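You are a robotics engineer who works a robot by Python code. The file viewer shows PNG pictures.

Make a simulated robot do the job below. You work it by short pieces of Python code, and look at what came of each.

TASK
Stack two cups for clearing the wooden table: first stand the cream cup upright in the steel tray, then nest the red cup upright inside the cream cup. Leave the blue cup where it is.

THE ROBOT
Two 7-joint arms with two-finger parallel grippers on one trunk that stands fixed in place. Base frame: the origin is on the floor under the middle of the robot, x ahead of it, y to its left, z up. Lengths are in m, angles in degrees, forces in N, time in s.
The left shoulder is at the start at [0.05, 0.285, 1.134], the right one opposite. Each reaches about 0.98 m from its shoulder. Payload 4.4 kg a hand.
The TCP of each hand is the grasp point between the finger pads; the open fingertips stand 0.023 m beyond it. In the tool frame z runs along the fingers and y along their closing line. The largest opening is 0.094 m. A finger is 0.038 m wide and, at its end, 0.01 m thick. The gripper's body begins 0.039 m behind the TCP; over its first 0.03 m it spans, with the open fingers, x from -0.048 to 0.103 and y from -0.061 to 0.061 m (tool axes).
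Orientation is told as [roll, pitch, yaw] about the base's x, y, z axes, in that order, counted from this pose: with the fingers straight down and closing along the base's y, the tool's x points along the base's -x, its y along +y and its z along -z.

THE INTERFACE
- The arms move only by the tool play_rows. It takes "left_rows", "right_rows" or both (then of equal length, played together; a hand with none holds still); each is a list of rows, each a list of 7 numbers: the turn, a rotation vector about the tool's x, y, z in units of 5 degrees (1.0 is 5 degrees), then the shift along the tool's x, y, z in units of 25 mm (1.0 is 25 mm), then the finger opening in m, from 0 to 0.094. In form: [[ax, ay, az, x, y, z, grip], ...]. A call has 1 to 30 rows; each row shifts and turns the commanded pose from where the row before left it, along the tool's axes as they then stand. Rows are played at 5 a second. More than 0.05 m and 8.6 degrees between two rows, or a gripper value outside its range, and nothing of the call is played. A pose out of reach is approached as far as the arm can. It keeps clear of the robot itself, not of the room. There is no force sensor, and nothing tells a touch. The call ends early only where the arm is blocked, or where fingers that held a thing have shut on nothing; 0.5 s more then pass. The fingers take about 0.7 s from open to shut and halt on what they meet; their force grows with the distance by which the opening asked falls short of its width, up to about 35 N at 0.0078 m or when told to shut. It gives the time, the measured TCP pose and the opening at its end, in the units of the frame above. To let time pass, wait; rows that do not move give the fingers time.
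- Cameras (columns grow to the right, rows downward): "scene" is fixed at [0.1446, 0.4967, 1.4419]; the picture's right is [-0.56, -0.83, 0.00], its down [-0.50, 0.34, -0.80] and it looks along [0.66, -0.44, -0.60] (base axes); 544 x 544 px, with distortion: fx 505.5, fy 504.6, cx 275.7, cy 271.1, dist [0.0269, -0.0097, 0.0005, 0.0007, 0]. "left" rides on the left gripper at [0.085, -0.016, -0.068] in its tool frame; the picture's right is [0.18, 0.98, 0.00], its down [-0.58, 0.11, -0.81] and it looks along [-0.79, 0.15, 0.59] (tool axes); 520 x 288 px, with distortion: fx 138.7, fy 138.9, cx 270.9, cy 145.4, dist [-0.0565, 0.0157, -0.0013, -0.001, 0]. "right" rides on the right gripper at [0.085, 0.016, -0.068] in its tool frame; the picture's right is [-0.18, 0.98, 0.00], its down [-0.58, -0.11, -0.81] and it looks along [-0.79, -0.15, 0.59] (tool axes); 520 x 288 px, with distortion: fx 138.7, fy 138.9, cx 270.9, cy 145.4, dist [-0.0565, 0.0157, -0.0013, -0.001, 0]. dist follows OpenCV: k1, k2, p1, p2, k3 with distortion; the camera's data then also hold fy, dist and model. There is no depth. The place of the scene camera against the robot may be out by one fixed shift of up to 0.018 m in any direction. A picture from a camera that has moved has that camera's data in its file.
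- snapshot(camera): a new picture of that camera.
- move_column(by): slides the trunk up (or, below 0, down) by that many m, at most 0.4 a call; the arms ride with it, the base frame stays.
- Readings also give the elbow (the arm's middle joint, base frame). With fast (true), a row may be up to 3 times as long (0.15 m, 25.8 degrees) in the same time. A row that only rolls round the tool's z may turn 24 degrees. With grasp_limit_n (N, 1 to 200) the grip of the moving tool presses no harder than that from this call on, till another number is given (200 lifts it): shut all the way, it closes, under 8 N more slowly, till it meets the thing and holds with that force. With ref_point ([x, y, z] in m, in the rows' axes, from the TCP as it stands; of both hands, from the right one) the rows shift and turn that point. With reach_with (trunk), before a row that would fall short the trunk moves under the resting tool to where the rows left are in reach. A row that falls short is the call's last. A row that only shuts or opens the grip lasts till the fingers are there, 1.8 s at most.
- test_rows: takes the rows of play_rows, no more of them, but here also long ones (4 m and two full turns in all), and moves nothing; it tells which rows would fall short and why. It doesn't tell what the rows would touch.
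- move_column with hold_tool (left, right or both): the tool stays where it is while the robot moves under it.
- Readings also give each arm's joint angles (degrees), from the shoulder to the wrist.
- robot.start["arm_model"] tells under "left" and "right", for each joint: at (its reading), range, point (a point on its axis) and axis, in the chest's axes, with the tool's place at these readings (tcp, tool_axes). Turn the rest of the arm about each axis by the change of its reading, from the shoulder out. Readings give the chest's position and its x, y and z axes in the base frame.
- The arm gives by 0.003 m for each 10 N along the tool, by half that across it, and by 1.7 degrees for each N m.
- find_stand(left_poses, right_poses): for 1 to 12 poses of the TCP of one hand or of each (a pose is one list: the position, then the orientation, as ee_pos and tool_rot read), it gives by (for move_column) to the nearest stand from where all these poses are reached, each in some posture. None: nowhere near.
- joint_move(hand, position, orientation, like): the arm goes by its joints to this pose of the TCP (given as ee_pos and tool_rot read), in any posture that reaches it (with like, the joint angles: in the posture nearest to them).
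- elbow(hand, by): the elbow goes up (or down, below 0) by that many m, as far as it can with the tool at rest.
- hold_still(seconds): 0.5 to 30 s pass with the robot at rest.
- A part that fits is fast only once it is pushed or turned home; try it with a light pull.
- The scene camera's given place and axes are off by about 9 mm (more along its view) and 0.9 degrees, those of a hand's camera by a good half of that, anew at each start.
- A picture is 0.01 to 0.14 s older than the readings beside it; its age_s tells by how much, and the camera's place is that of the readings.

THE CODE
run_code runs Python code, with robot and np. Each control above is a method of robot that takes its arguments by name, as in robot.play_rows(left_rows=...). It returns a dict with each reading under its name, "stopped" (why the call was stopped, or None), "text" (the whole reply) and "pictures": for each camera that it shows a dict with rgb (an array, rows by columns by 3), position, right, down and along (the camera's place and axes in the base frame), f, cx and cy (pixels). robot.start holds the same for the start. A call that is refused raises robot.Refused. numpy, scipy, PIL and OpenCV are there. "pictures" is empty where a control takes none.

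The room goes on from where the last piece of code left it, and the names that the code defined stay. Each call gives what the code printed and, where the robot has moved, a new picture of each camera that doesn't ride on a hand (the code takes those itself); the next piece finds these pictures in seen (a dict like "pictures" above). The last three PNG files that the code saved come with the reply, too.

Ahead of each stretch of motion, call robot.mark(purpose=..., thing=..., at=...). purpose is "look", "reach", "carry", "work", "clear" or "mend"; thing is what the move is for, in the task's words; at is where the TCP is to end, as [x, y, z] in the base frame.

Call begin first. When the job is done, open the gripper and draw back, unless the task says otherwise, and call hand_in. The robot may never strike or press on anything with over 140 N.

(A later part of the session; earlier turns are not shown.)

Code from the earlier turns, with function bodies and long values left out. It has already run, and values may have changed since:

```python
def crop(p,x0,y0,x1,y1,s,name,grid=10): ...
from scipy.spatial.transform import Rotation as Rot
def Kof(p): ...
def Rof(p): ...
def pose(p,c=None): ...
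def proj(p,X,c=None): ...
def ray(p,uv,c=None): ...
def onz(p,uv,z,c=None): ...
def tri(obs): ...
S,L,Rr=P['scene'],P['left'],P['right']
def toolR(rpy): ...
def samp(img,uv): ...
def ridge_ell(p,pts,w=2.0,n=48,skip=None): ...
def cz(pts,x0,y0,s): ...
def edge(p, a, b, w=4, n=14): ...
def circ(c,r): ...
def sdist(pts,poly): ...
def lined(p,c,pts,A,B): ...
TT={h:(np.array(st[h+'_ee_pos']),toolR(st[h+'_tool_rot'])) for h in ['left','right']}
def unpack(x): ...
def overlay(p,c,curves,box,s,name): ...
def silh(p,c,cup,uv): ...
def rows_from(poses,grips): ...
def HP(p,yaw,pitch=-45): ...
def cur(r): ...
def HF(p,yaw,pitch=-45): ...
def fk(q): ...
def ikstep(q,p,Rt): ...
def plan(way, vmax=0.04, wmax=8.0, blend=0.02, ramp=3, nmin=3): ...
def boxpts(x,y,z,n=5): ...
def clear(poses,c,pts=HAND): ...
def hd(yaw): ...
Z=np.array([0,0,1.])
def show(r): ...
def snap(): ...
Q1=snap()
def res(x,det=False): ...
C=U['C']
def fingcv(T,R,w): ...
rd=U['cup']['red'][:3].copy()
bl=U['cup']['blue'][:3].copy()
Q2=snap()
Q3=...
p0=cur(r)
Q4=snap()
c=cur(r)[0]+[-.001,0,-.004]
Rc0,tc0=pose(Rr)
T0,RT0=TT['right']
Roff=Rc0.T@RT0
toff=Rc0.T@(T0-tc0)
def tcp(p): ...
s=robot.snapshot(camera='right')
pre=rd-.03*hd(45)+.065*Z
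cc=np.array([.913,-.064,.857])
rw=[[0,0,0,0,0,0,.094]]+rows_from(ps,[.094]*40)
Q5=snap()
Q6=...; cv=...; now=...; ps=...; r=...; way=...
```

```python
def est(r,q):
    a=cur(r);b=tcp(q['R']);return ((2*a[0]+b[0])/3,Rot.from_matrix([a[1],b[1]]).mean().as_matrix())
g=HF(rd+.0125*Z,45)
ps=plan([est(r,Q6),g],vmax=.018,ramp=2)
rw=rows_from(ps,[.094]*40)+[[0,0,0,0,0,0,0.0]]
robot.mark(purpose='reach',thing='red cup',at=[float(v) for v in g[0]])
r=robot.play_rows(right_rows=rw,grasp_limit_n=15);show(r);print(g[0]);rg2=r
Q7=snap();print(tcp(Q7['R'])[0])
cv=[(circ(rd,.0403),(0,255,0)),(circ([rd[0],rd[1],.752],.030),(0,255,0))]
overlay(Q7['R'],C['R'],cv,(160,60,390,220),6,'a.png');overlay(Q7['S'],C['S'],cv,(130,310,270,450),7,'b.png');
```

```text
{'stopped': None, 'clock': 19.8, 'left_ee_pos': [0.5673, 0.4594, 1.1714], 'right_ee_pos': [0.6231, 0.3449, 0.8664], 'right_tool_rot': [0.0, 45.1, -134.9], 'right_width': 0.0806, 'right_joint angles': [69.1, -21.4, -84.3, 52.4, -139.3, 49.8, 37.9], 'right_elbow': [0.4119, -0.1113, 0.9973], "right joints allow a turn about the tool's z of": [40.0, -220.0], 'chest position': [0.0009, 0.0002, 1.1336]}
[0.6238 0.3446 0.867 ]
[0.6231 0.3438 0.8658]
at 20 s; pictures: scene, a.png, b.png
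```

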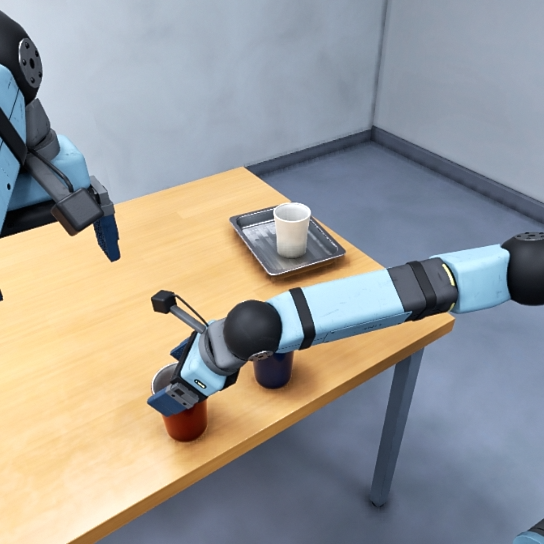

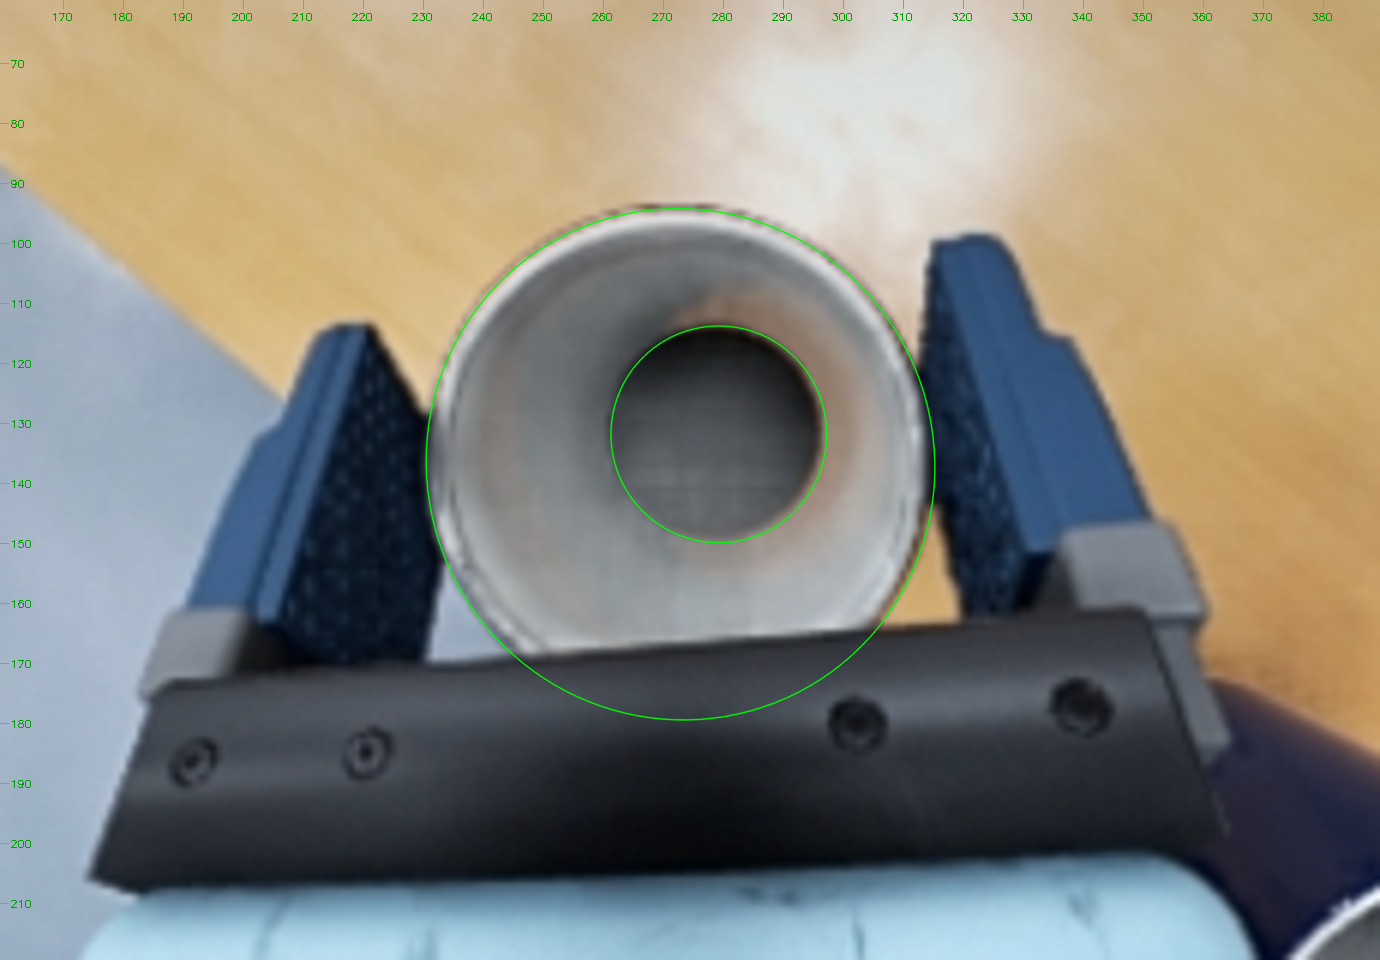

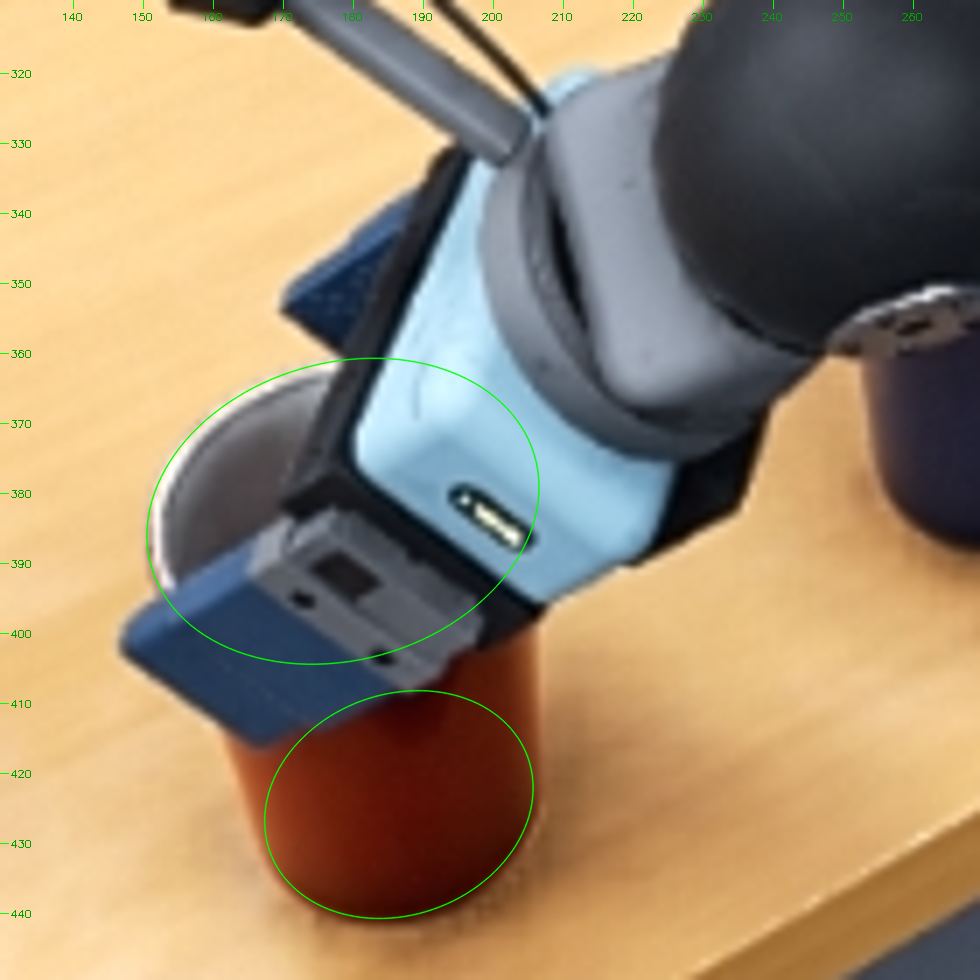

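```python
cc=np.array([.9132,-.0633,.857])
p0=est(r,Q7);hr=p0[0][2]-rd[2];print(hr)
ztop=cc[2]+.105+hr
way=[p0,HF(p0[0]+[.022,-.012,.14],44),HF([cc[0]-.004,cc[1]+.006,ztop+.045],20.5),HF([*cc[:2],ztop+.012],20)]
ps=plan(way,vmax=.034,blend=.022,ramp=3)
print(np.array([p for p,_ in ps]))
rw=rows_from(ps,[0.]*40)
t=robot.test_rows(right_rows=rw)['text'];print(t)
if 'every row' in t:
    robot.mark(purpose='carry',thing='red cup',at=[*map(float,cc[:2]),float(cc[2]+.025+hr)])
    r=robot.play_rows(right_rows=rw);show(r);print(ps[-1][0])
    Q8=snap();c=est(r,Q8)[0]-hr*Z;print(tcp(Q8['R'])[0])
    cv=[(circ(c,.0403),(0,255,0)),(circ(c-.103*Z,.031),(0,255,0)),(circ(cc,.0403),(255,0,255))]
    overlay(Q8['R'],C['R'],cv,(160,60,390,220),6,'a.png');overlay(Q8['S'],C['S'],cv,(240,140,350,270),8,'b.png');overlay(Q8['L'],C['L'],cv,(40,70,170,160),9,'c.png');
```

```text
0.011711072170780268
[[ 0.6231  0.3445  0.8662]
 [ 0.6239  0.3441  0.8715]
 [ 0.6264  0.3427  0.8874]
 [ 0.6306  0.3404  0.914 ]
 [ 0.6356  0.3377  0.9458]
 [ 0.641   0.3343  0.9767]
 [ 0.6499  0.3244  0.9994]
 [ 0.6653  0.3026  1.0067]
 [ 0.6833  0.2762  1.008 ]
 [ 0.7014  0.2494  1.0089]
 [ 0.7195  0.2226  1.0097]
 [ 0.7377  0.1959  1.0106]
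 [ 0.7558  0.1691  1.0114]
 [ 0.7739  0.1423  1.0123]
 [ 0.7921  0.1156  1.0132]
 [ 0.8102  0.0888  1.014 ]
 [ 0.8284  0.062   1.0149]
 [ 0.8465  0.0352  1.0157]
 [ 0.8646  0.0085  1.0166]
 [ 0.8827 -0.0182  1.0173]
 [ 0.8995 -0.0429  1.015 ]
 [ 0.9089 -0.0569  1.0028]
 [ 0.9123 -0.0619  0.9903]
 [ 0.9132 -0.0633  0.9857]]
every row is in reach
{'stopped': None, 'clock': 24.9, 'left_ee_pos': [0.5677, 0.4594, 1.1711], 'right_ee_pos': [0.9146, -0.0627, 0.9839], 'right_tool_rot': [-0.6, 45.1, -160.2], 'right_width': 0.0805, 'right_joint angles': [80.2, 5.8, -70.0, 42.1, -122.5, 51.5, 17.3], 'right_elbow': [0.4649, -0.3081, 1.0708], "right joints allow a turn about the tool's z of": [170.0, -190.0], 'chest position': [0.0013, 0.0002, 1.1336]}
[ 0.9132 -0.0633  0.9857]
[ 0.9134 -0.064   0.9836]
at 25 s; pictures: scene, a.png, b.png, c.png
```

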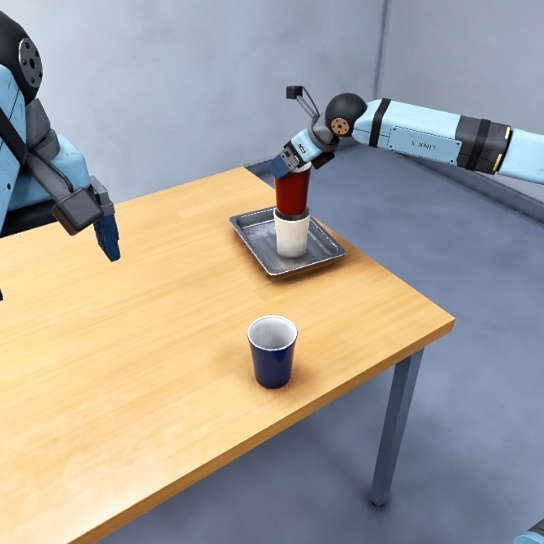

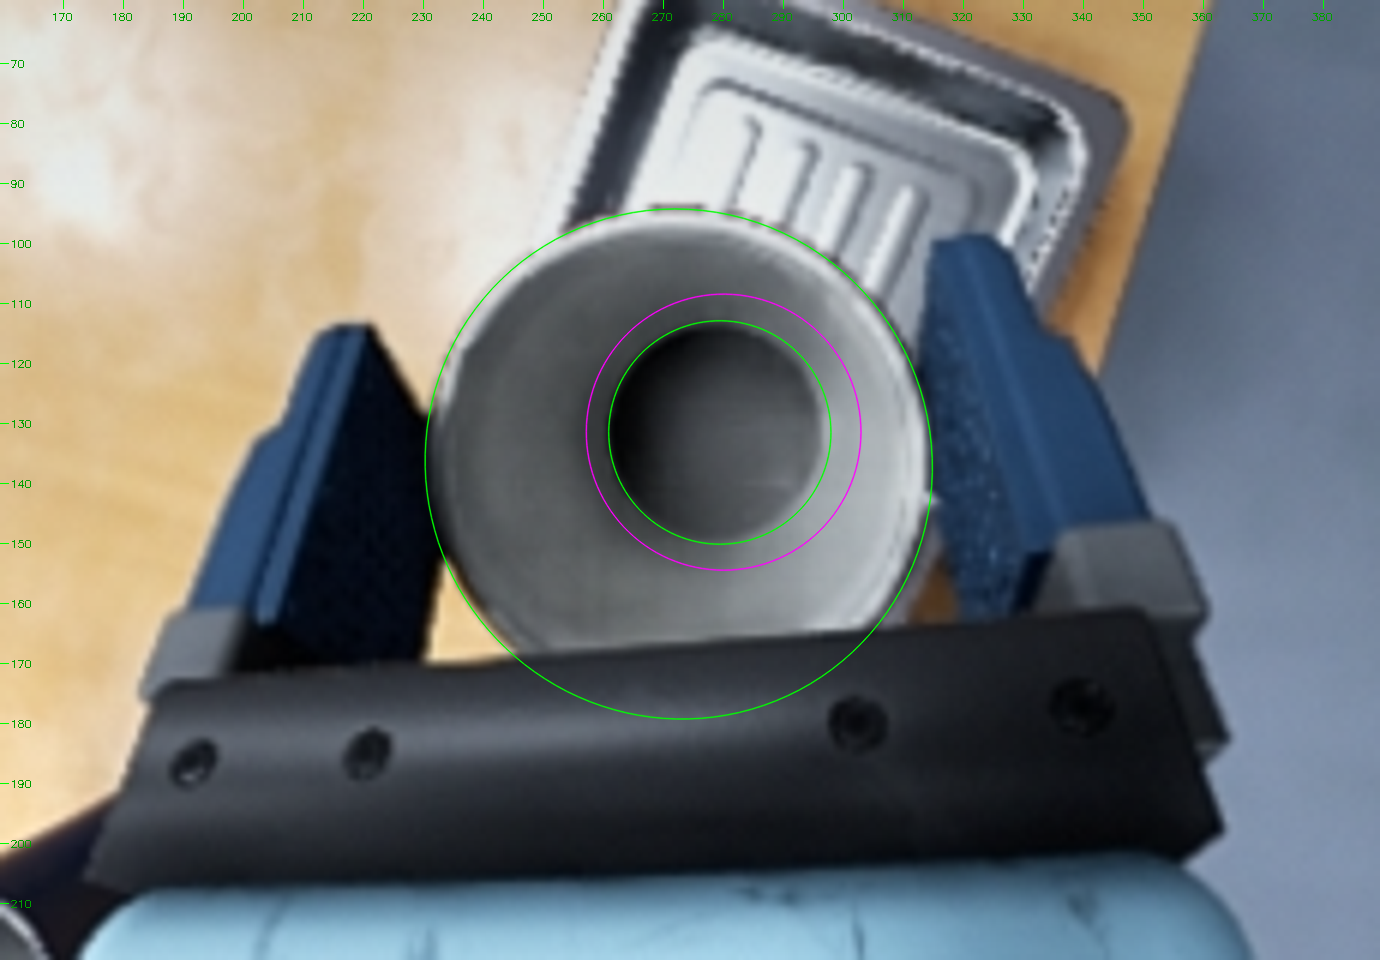

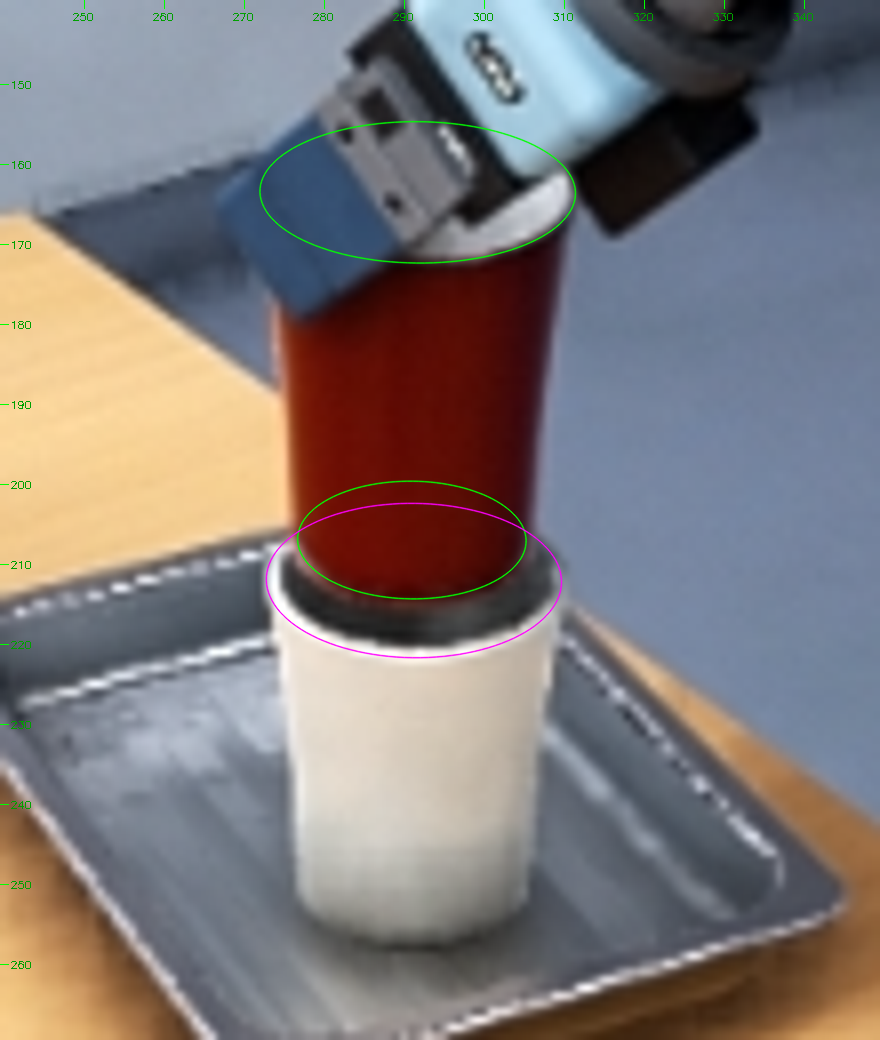

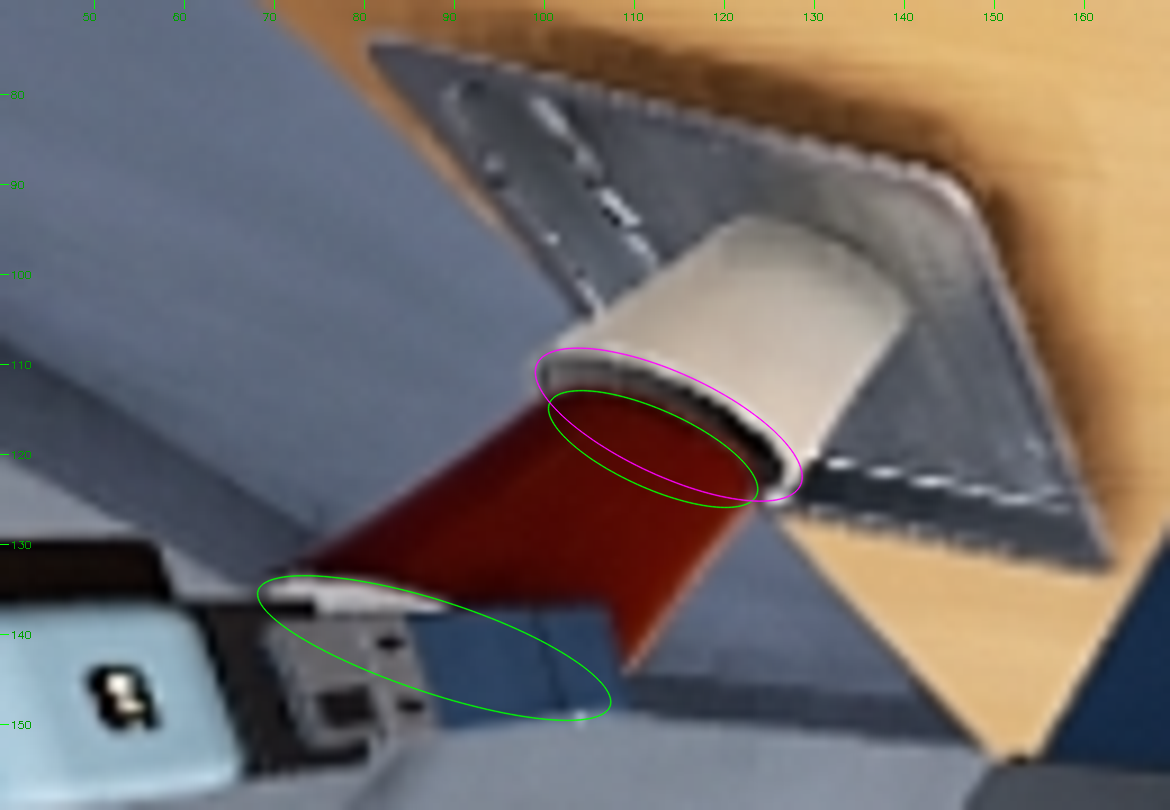

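```python
p0=est(r,Q8)
tg=HF([cc[0],cc[1]-.0005,cc[2]+.031+hr],20)
ps=plan([p0,tg],vmax=.011,ramp=3)
robot.mark(purpose='carry',thing='red cup',at=[float(v) for v in tg[0]])
r=robot.play_rows(right_rows=rows_from(ps,[0.]*40),grasp_limit_n=10);show(r);print(tg[0],len(ps))
def look():
    Q=snap();c=est(r,Q)[0]-hr*Z;print(tcp(Q['R'])[0])
    cv=[(circ(c,.0403),(0,255,0)),(circ(cc,.0403),(255,0,255))]
    overlay(Q['R'],C['R'],cv,(160,60,390,220),6,'a.png');overlay(Q['S'],C['S'],cv,(240,140,350,270),8,'b.png');overlay(Q['L'],C['L'],cv,(40,70,170,160),9,'c.png');return Q
Q9=look()
```

```text
{'stopped': None, 'clock': 27.3, 'left_ee_pos': [0.5656, 0.4593, 1.1734], 'right_ee_pos': [0.9126, -0.0634, 0.9131], 'right_tool_rot': [0.1, 45.6, -160.3], 'right_width': 0.0811, 'right_joint angles': [75.5, 4.9, -71.8, 39.7, -125.0, 45.3, 18.3], 'right_elbow': [0.4577, -0.3006, 1.036], "right joints allow a turn about the tool's z of": [170.0, -190.0], 'chest position': [-0.0016, -0.0005, 1.1352]}
[ 0.9132 -0.0638  0.8997] 12
[ 0.9113 -0.0634  0.9132]
at 27 s; pictures: scene, a.png, b.png, c.png
```

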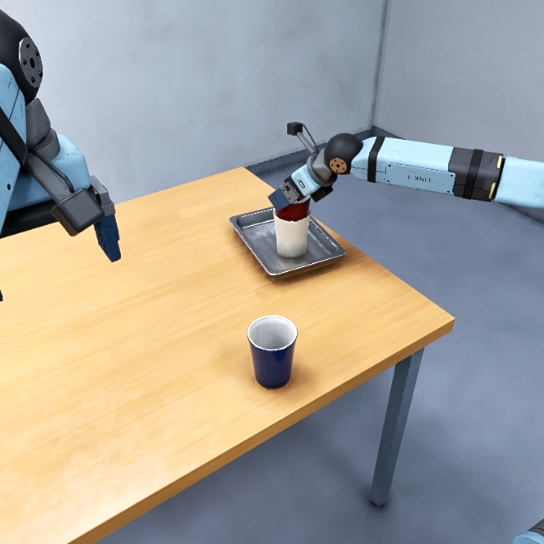

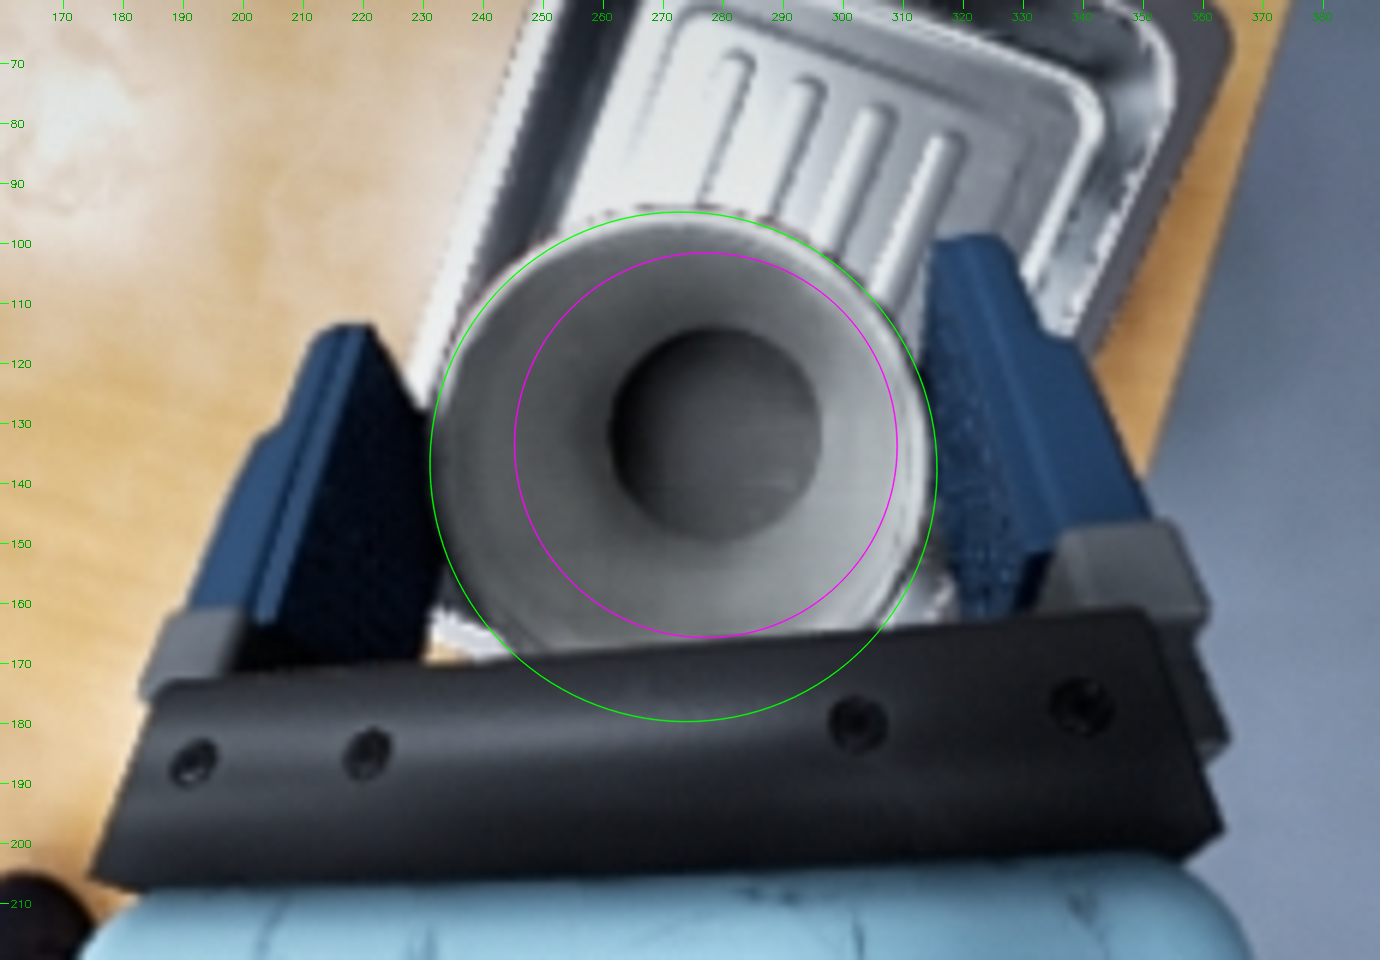

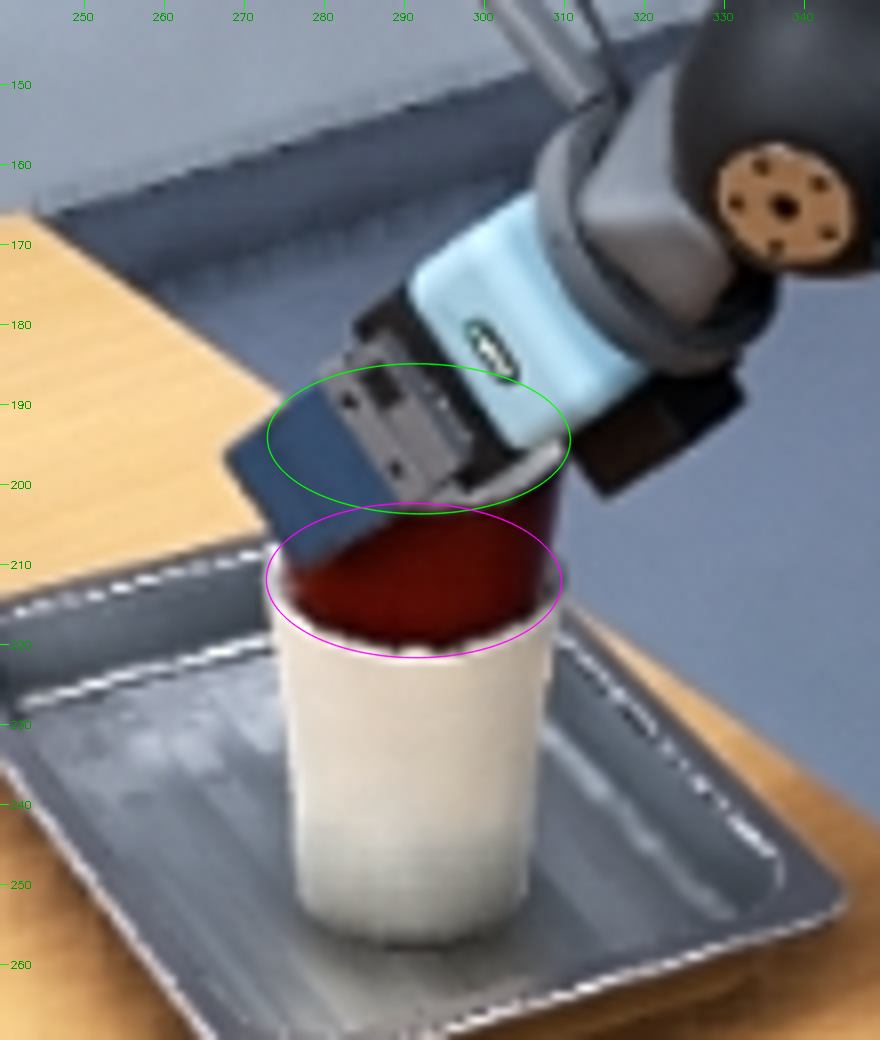

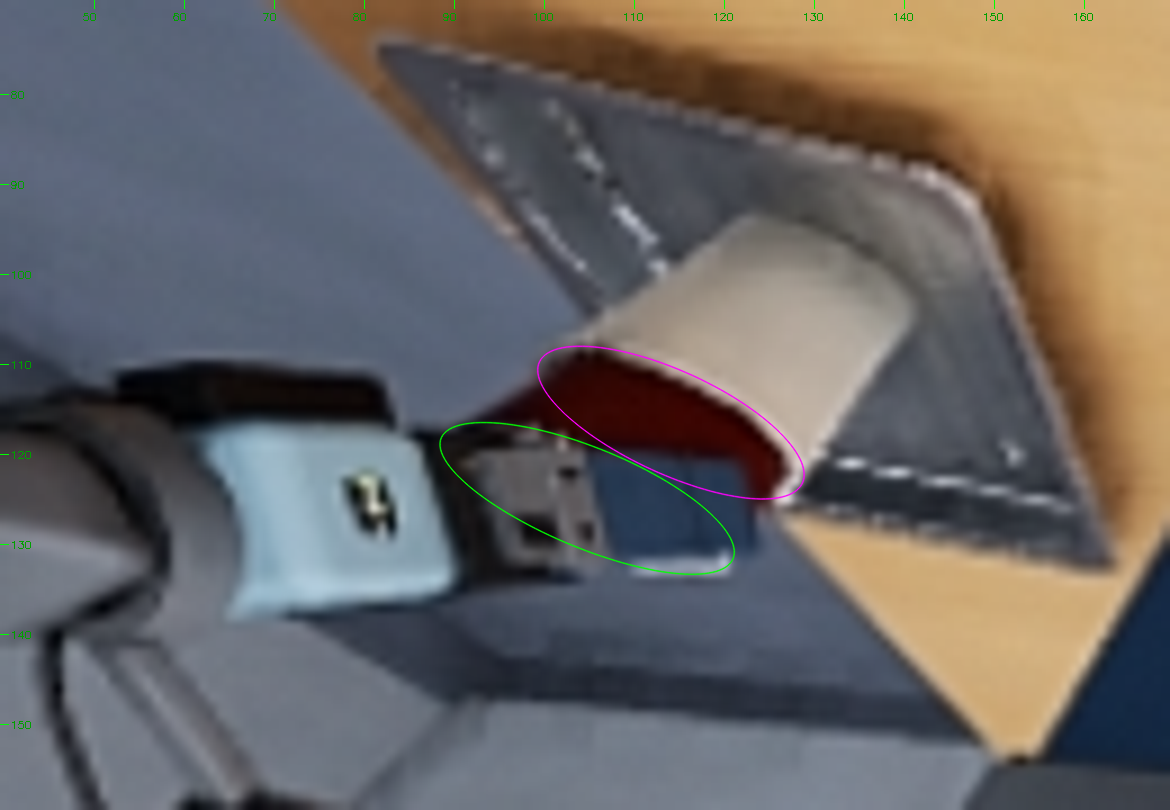

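```python
print(r['text'])
seat=est(r,Q9)
robot.mark(purpose='clear',thing='red cup',at=[float(v) for v in seat[0]])
r=robot.play_rows(right_rows=rows_from([tg,(tg[0]+.002*Z,tg[1])],[0.]));show(r)
```

```text
clock: 27.3
left_ee_pos: [0.5656, 0.4593, 1.1734]
left_tool_rot: [0.0, 0.0, 0.0]
left_width: 0.0939
left_joint angles: [95.4, 62.5, -69.3, 95.5, 95.3, -115.1, 34.7]
left_elbow: [0.2587, 0.6471, 1.1623]
right_ee_pos: [0.9126, -0.0634, 0.9131]
right_tool_rot: [0.1, 45.6, -160.3]
right_width: 0.0811
right_joint angles: [75.5, 4.9, -71.8, 39.7, -125.0, 45.3, 18.3]
right_elbow: [0.4577, -0.3006, 1.036]
right joints allow a turn about the tool's z of: [170.0, -190.0]
trunk travel left (down, up): [-0.214, 0.35]
chest position: [-0.0016, -0.0005, 1.1352]
chest axes: [[1.0, 0.0, 0.0025], [0.0, 1.0, -0.0001], [-0.0025, 0.0001, 1.0]]
{'stopped': None, 'clock': 27.7, 'left_ee_pos': [0.5658, 0.46, 1.1726], 'right_ee_pos': [0.9124, -0.0636, 0.9088], 'right_tool_rot': [0.4, 45.4, -160.0], 'right_width': 0.0811, 'right_joint angles': [75.5, 4.8, -72.0, 39.6, -125.3, 45.4, 18.5], 'right_elbow': [0.4588, -0.3036, 1.0321], "right joints allow a turn about the tool's z of": [170.0, -190.0], 'chest position': [-0.0007, -0.0001, 1.1357]}
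at 28 s; pictures: scene
```

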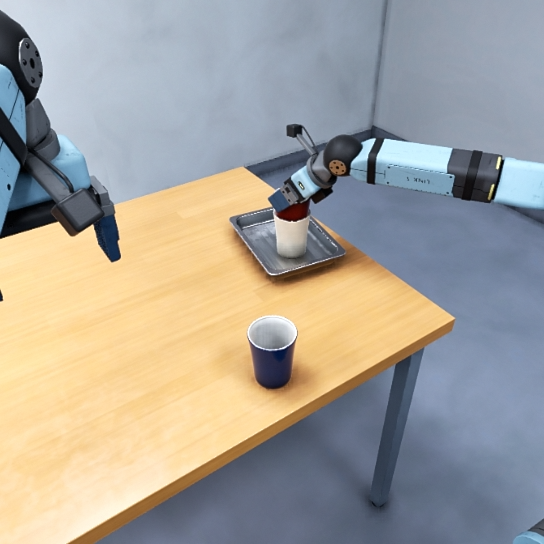

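```python
print(r['chest axes']);Q10=look()
```

```text
[[1.0, 0.0, 0.0014], [0.0, 1.0, -0.0001], [-0.0014, 0.0001, 1.0]]
[ 0.9113 -0.0633  0.909 ]
at 28 s; pictures: a.png, b.png, c.png
```

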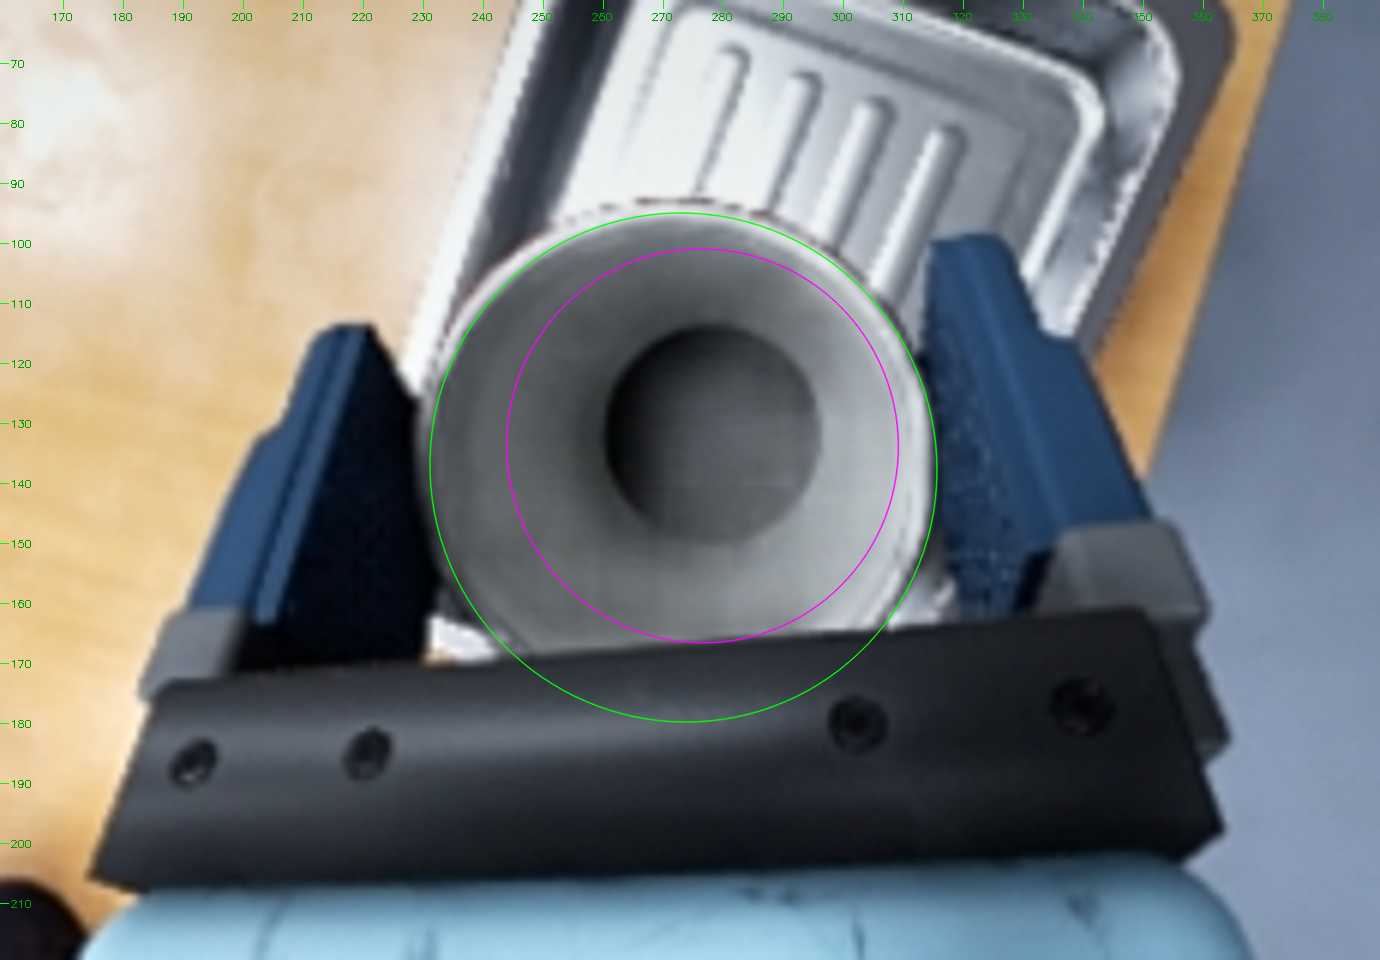

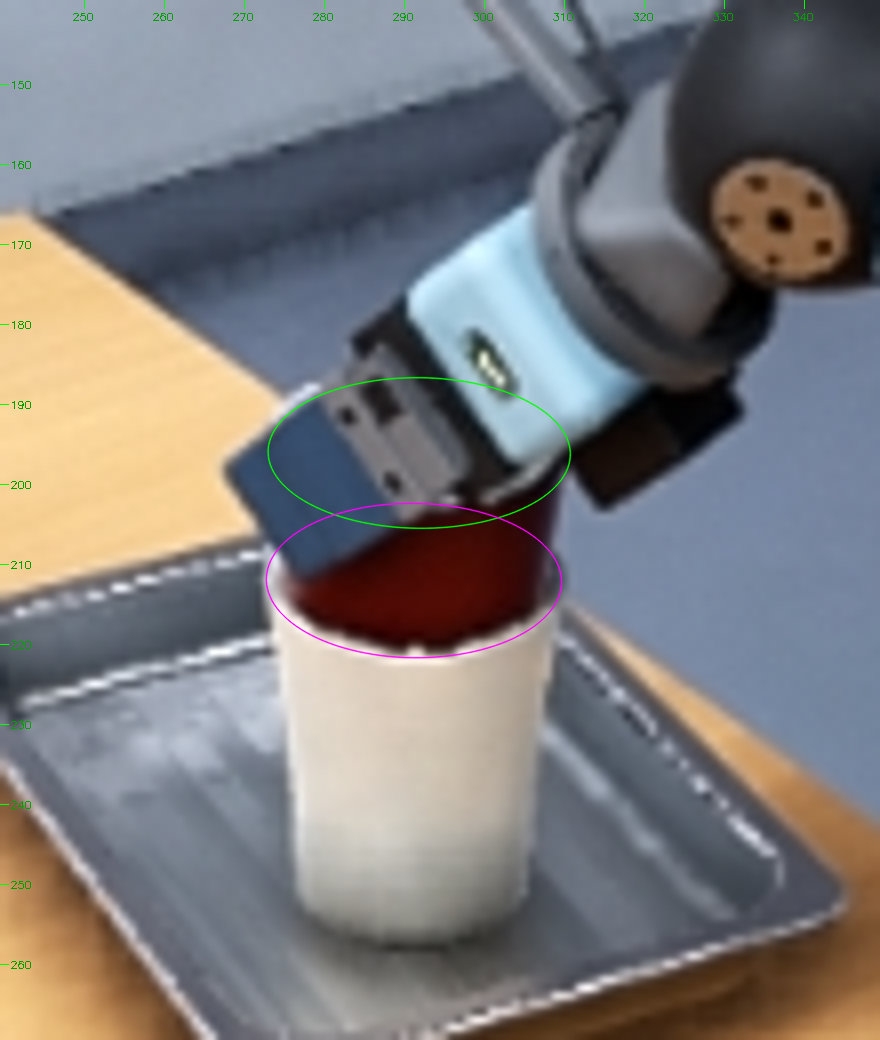

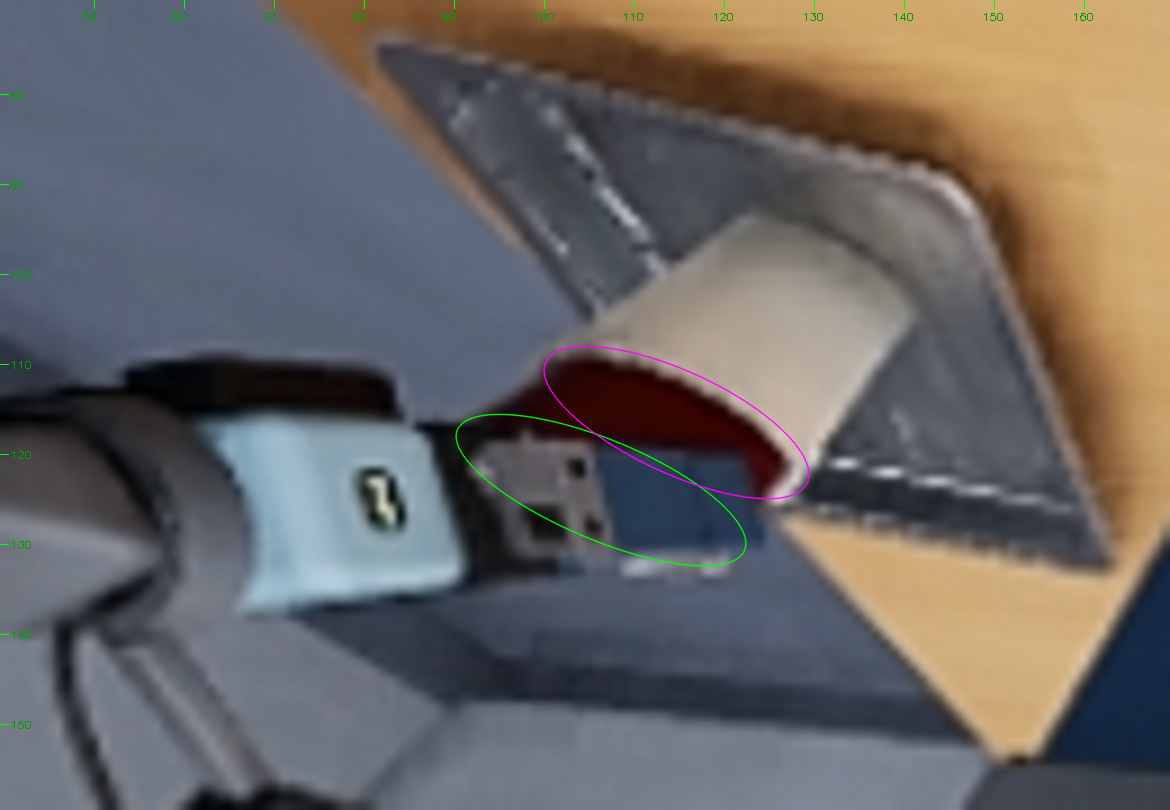

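```python
p0=HF([cc[0],cc[1],.907],20)
end=HF(p0[0]-.13*hd(20)+.14*Z,20)
ps=plan([p0,end],vmax=.035,ramp=3)
print(clear(ps,np.array([*cc[:2],.902])))
rw=rows_from([(p0[0]-.005*Z,p0[1]),p0],[0.])+[[0,0,0,0,0,0,.094]]+rows_from(ps,[.094]*40)
robot.mark(purpose='clear',thing='red cup',at=[float(v) for v in end[0]])
r=robot.play_rows(right_rows=rw);show(r)
Q=snap();top=np.array([*cc[:2],.902])
cv=[(circ(top,.0403),(0,255,0)),(circ(cc,.0403),(255,0,255)),(circ(bl,.0403),(0,255,0))]
overlay(Q['R'],C['R'],cv,(130,0,400,180),5,'a.png');overlay(Q['S'],C['S'],cv,(215,160,365,400),5,'b.png');crop(Q['L'],60,60,180,150,9,'c.png');
```

```text
[0.007 0.007 0.007 0.019 0.045 0.074 0.104 0.129 0.145 0.15 ]
{'stopped': None, 'clock': 30.4, 'left_ee_pos': [0.5686, 0.4598, 1.1721], 'right_ee_pos': [0.7903, -0.1057, 1.0481], 'right_tool_rot': [0.3, 45.1, -160.3], 'right_width': 0.0941, 'right_joint angles': [79.7, 25.0, -70.1, 81.3, -127.4, 66.2, 35.9], 'right_elbow': [0.4358, -0.4418, 1.0724], "right joints allow a turn about the tool's z of": [160.0, -220.0], 'chest position': [-0.0008, -0.0004, 1.1351]}
at 30 s; pictures: scene, a.png, b.png, c.png
```

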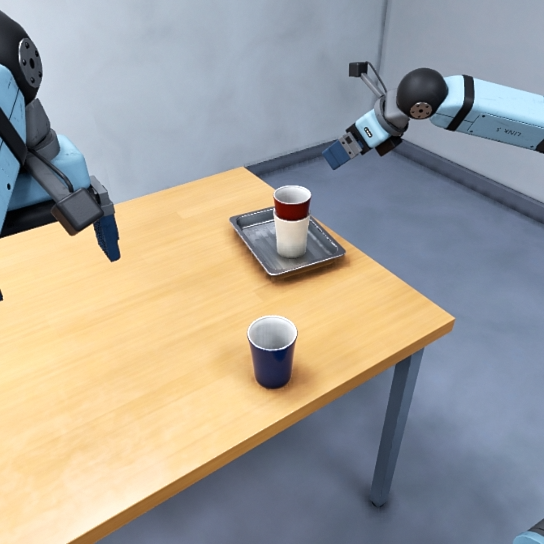

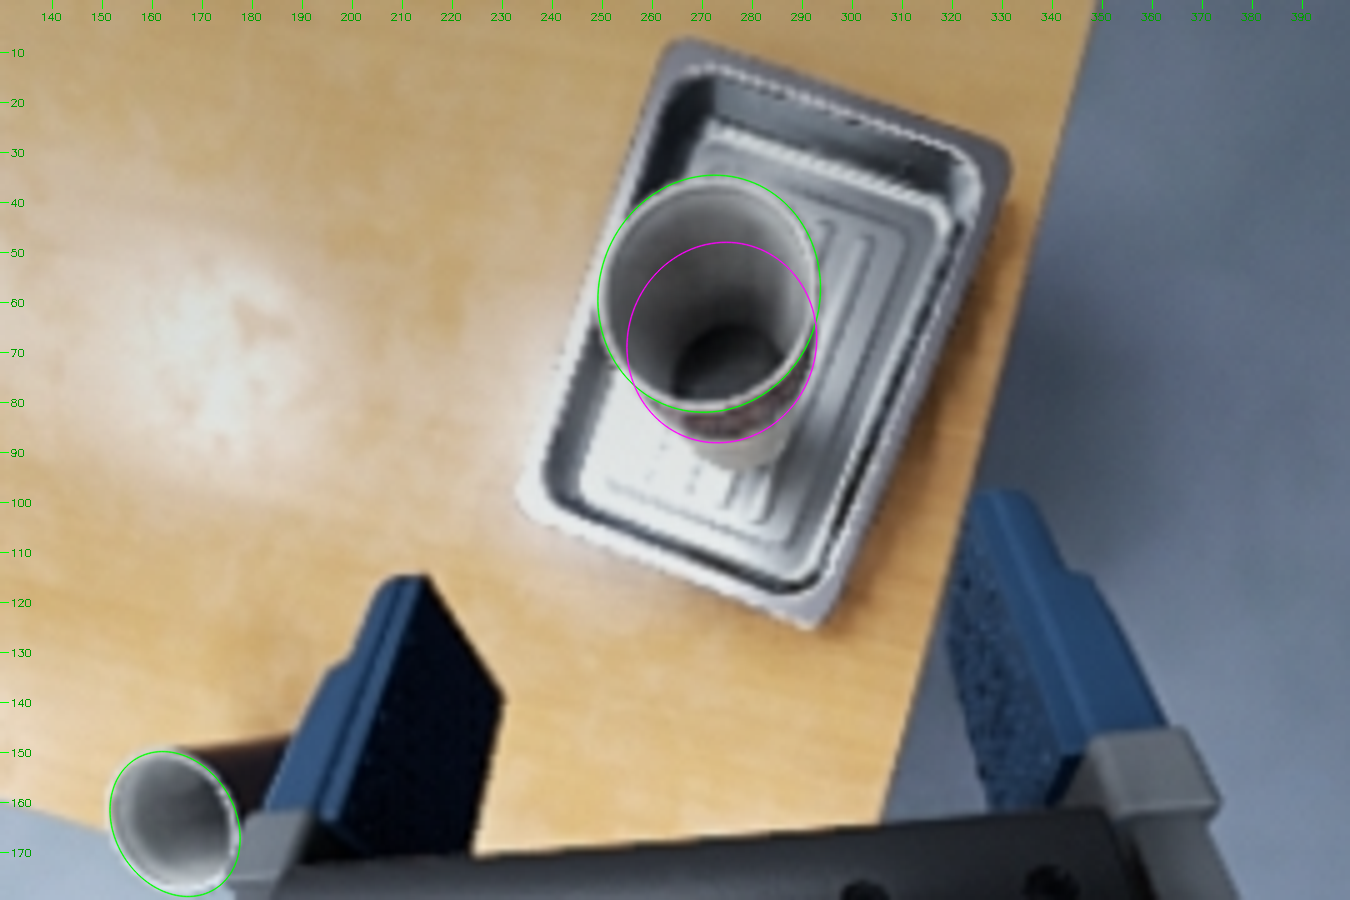

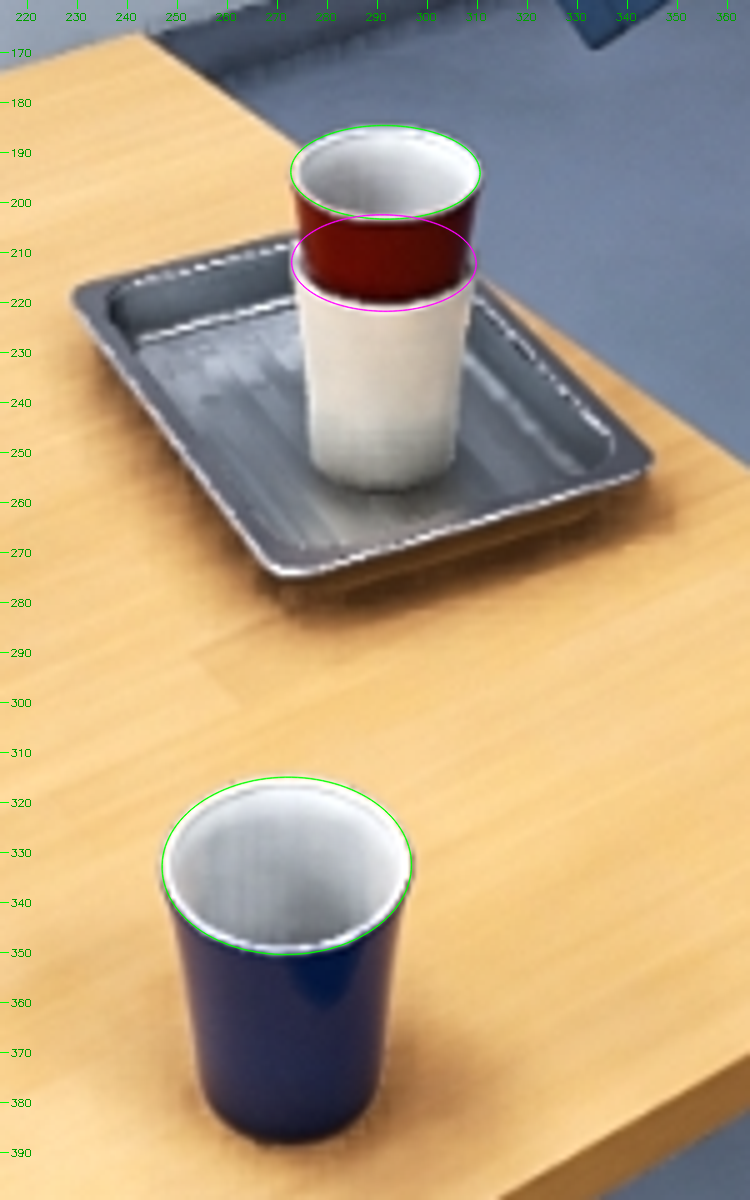

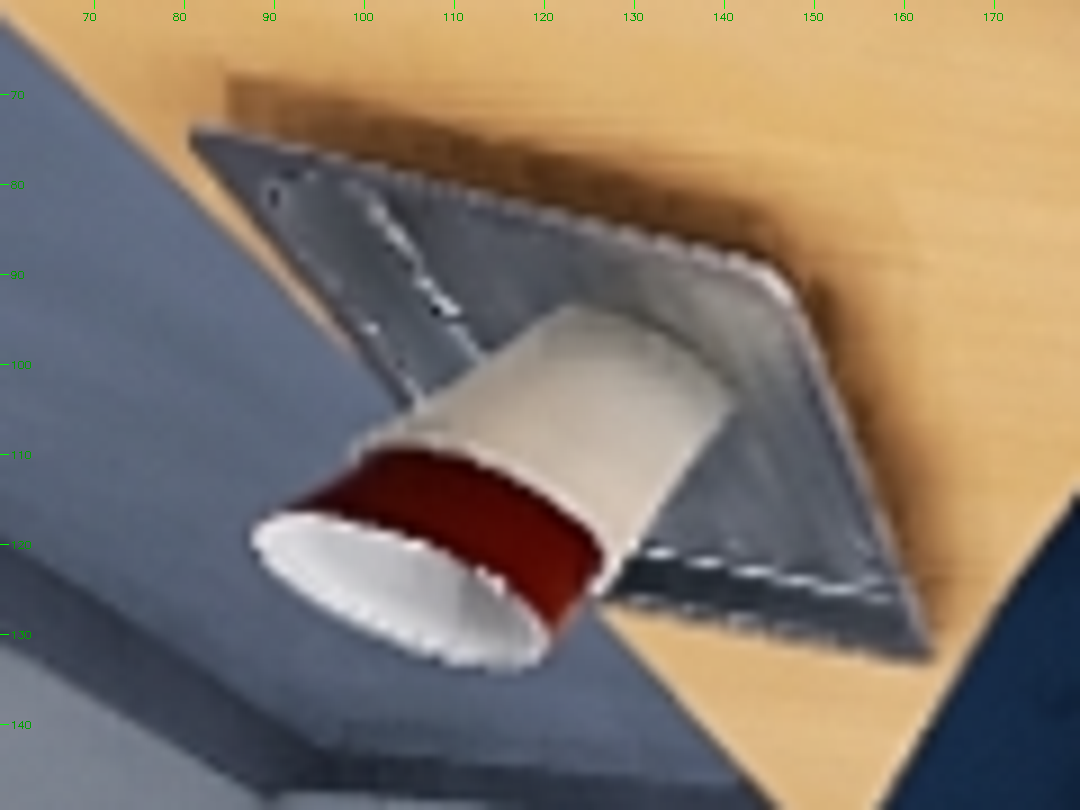

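Request:
hand_in()

```text
Handed in.
```

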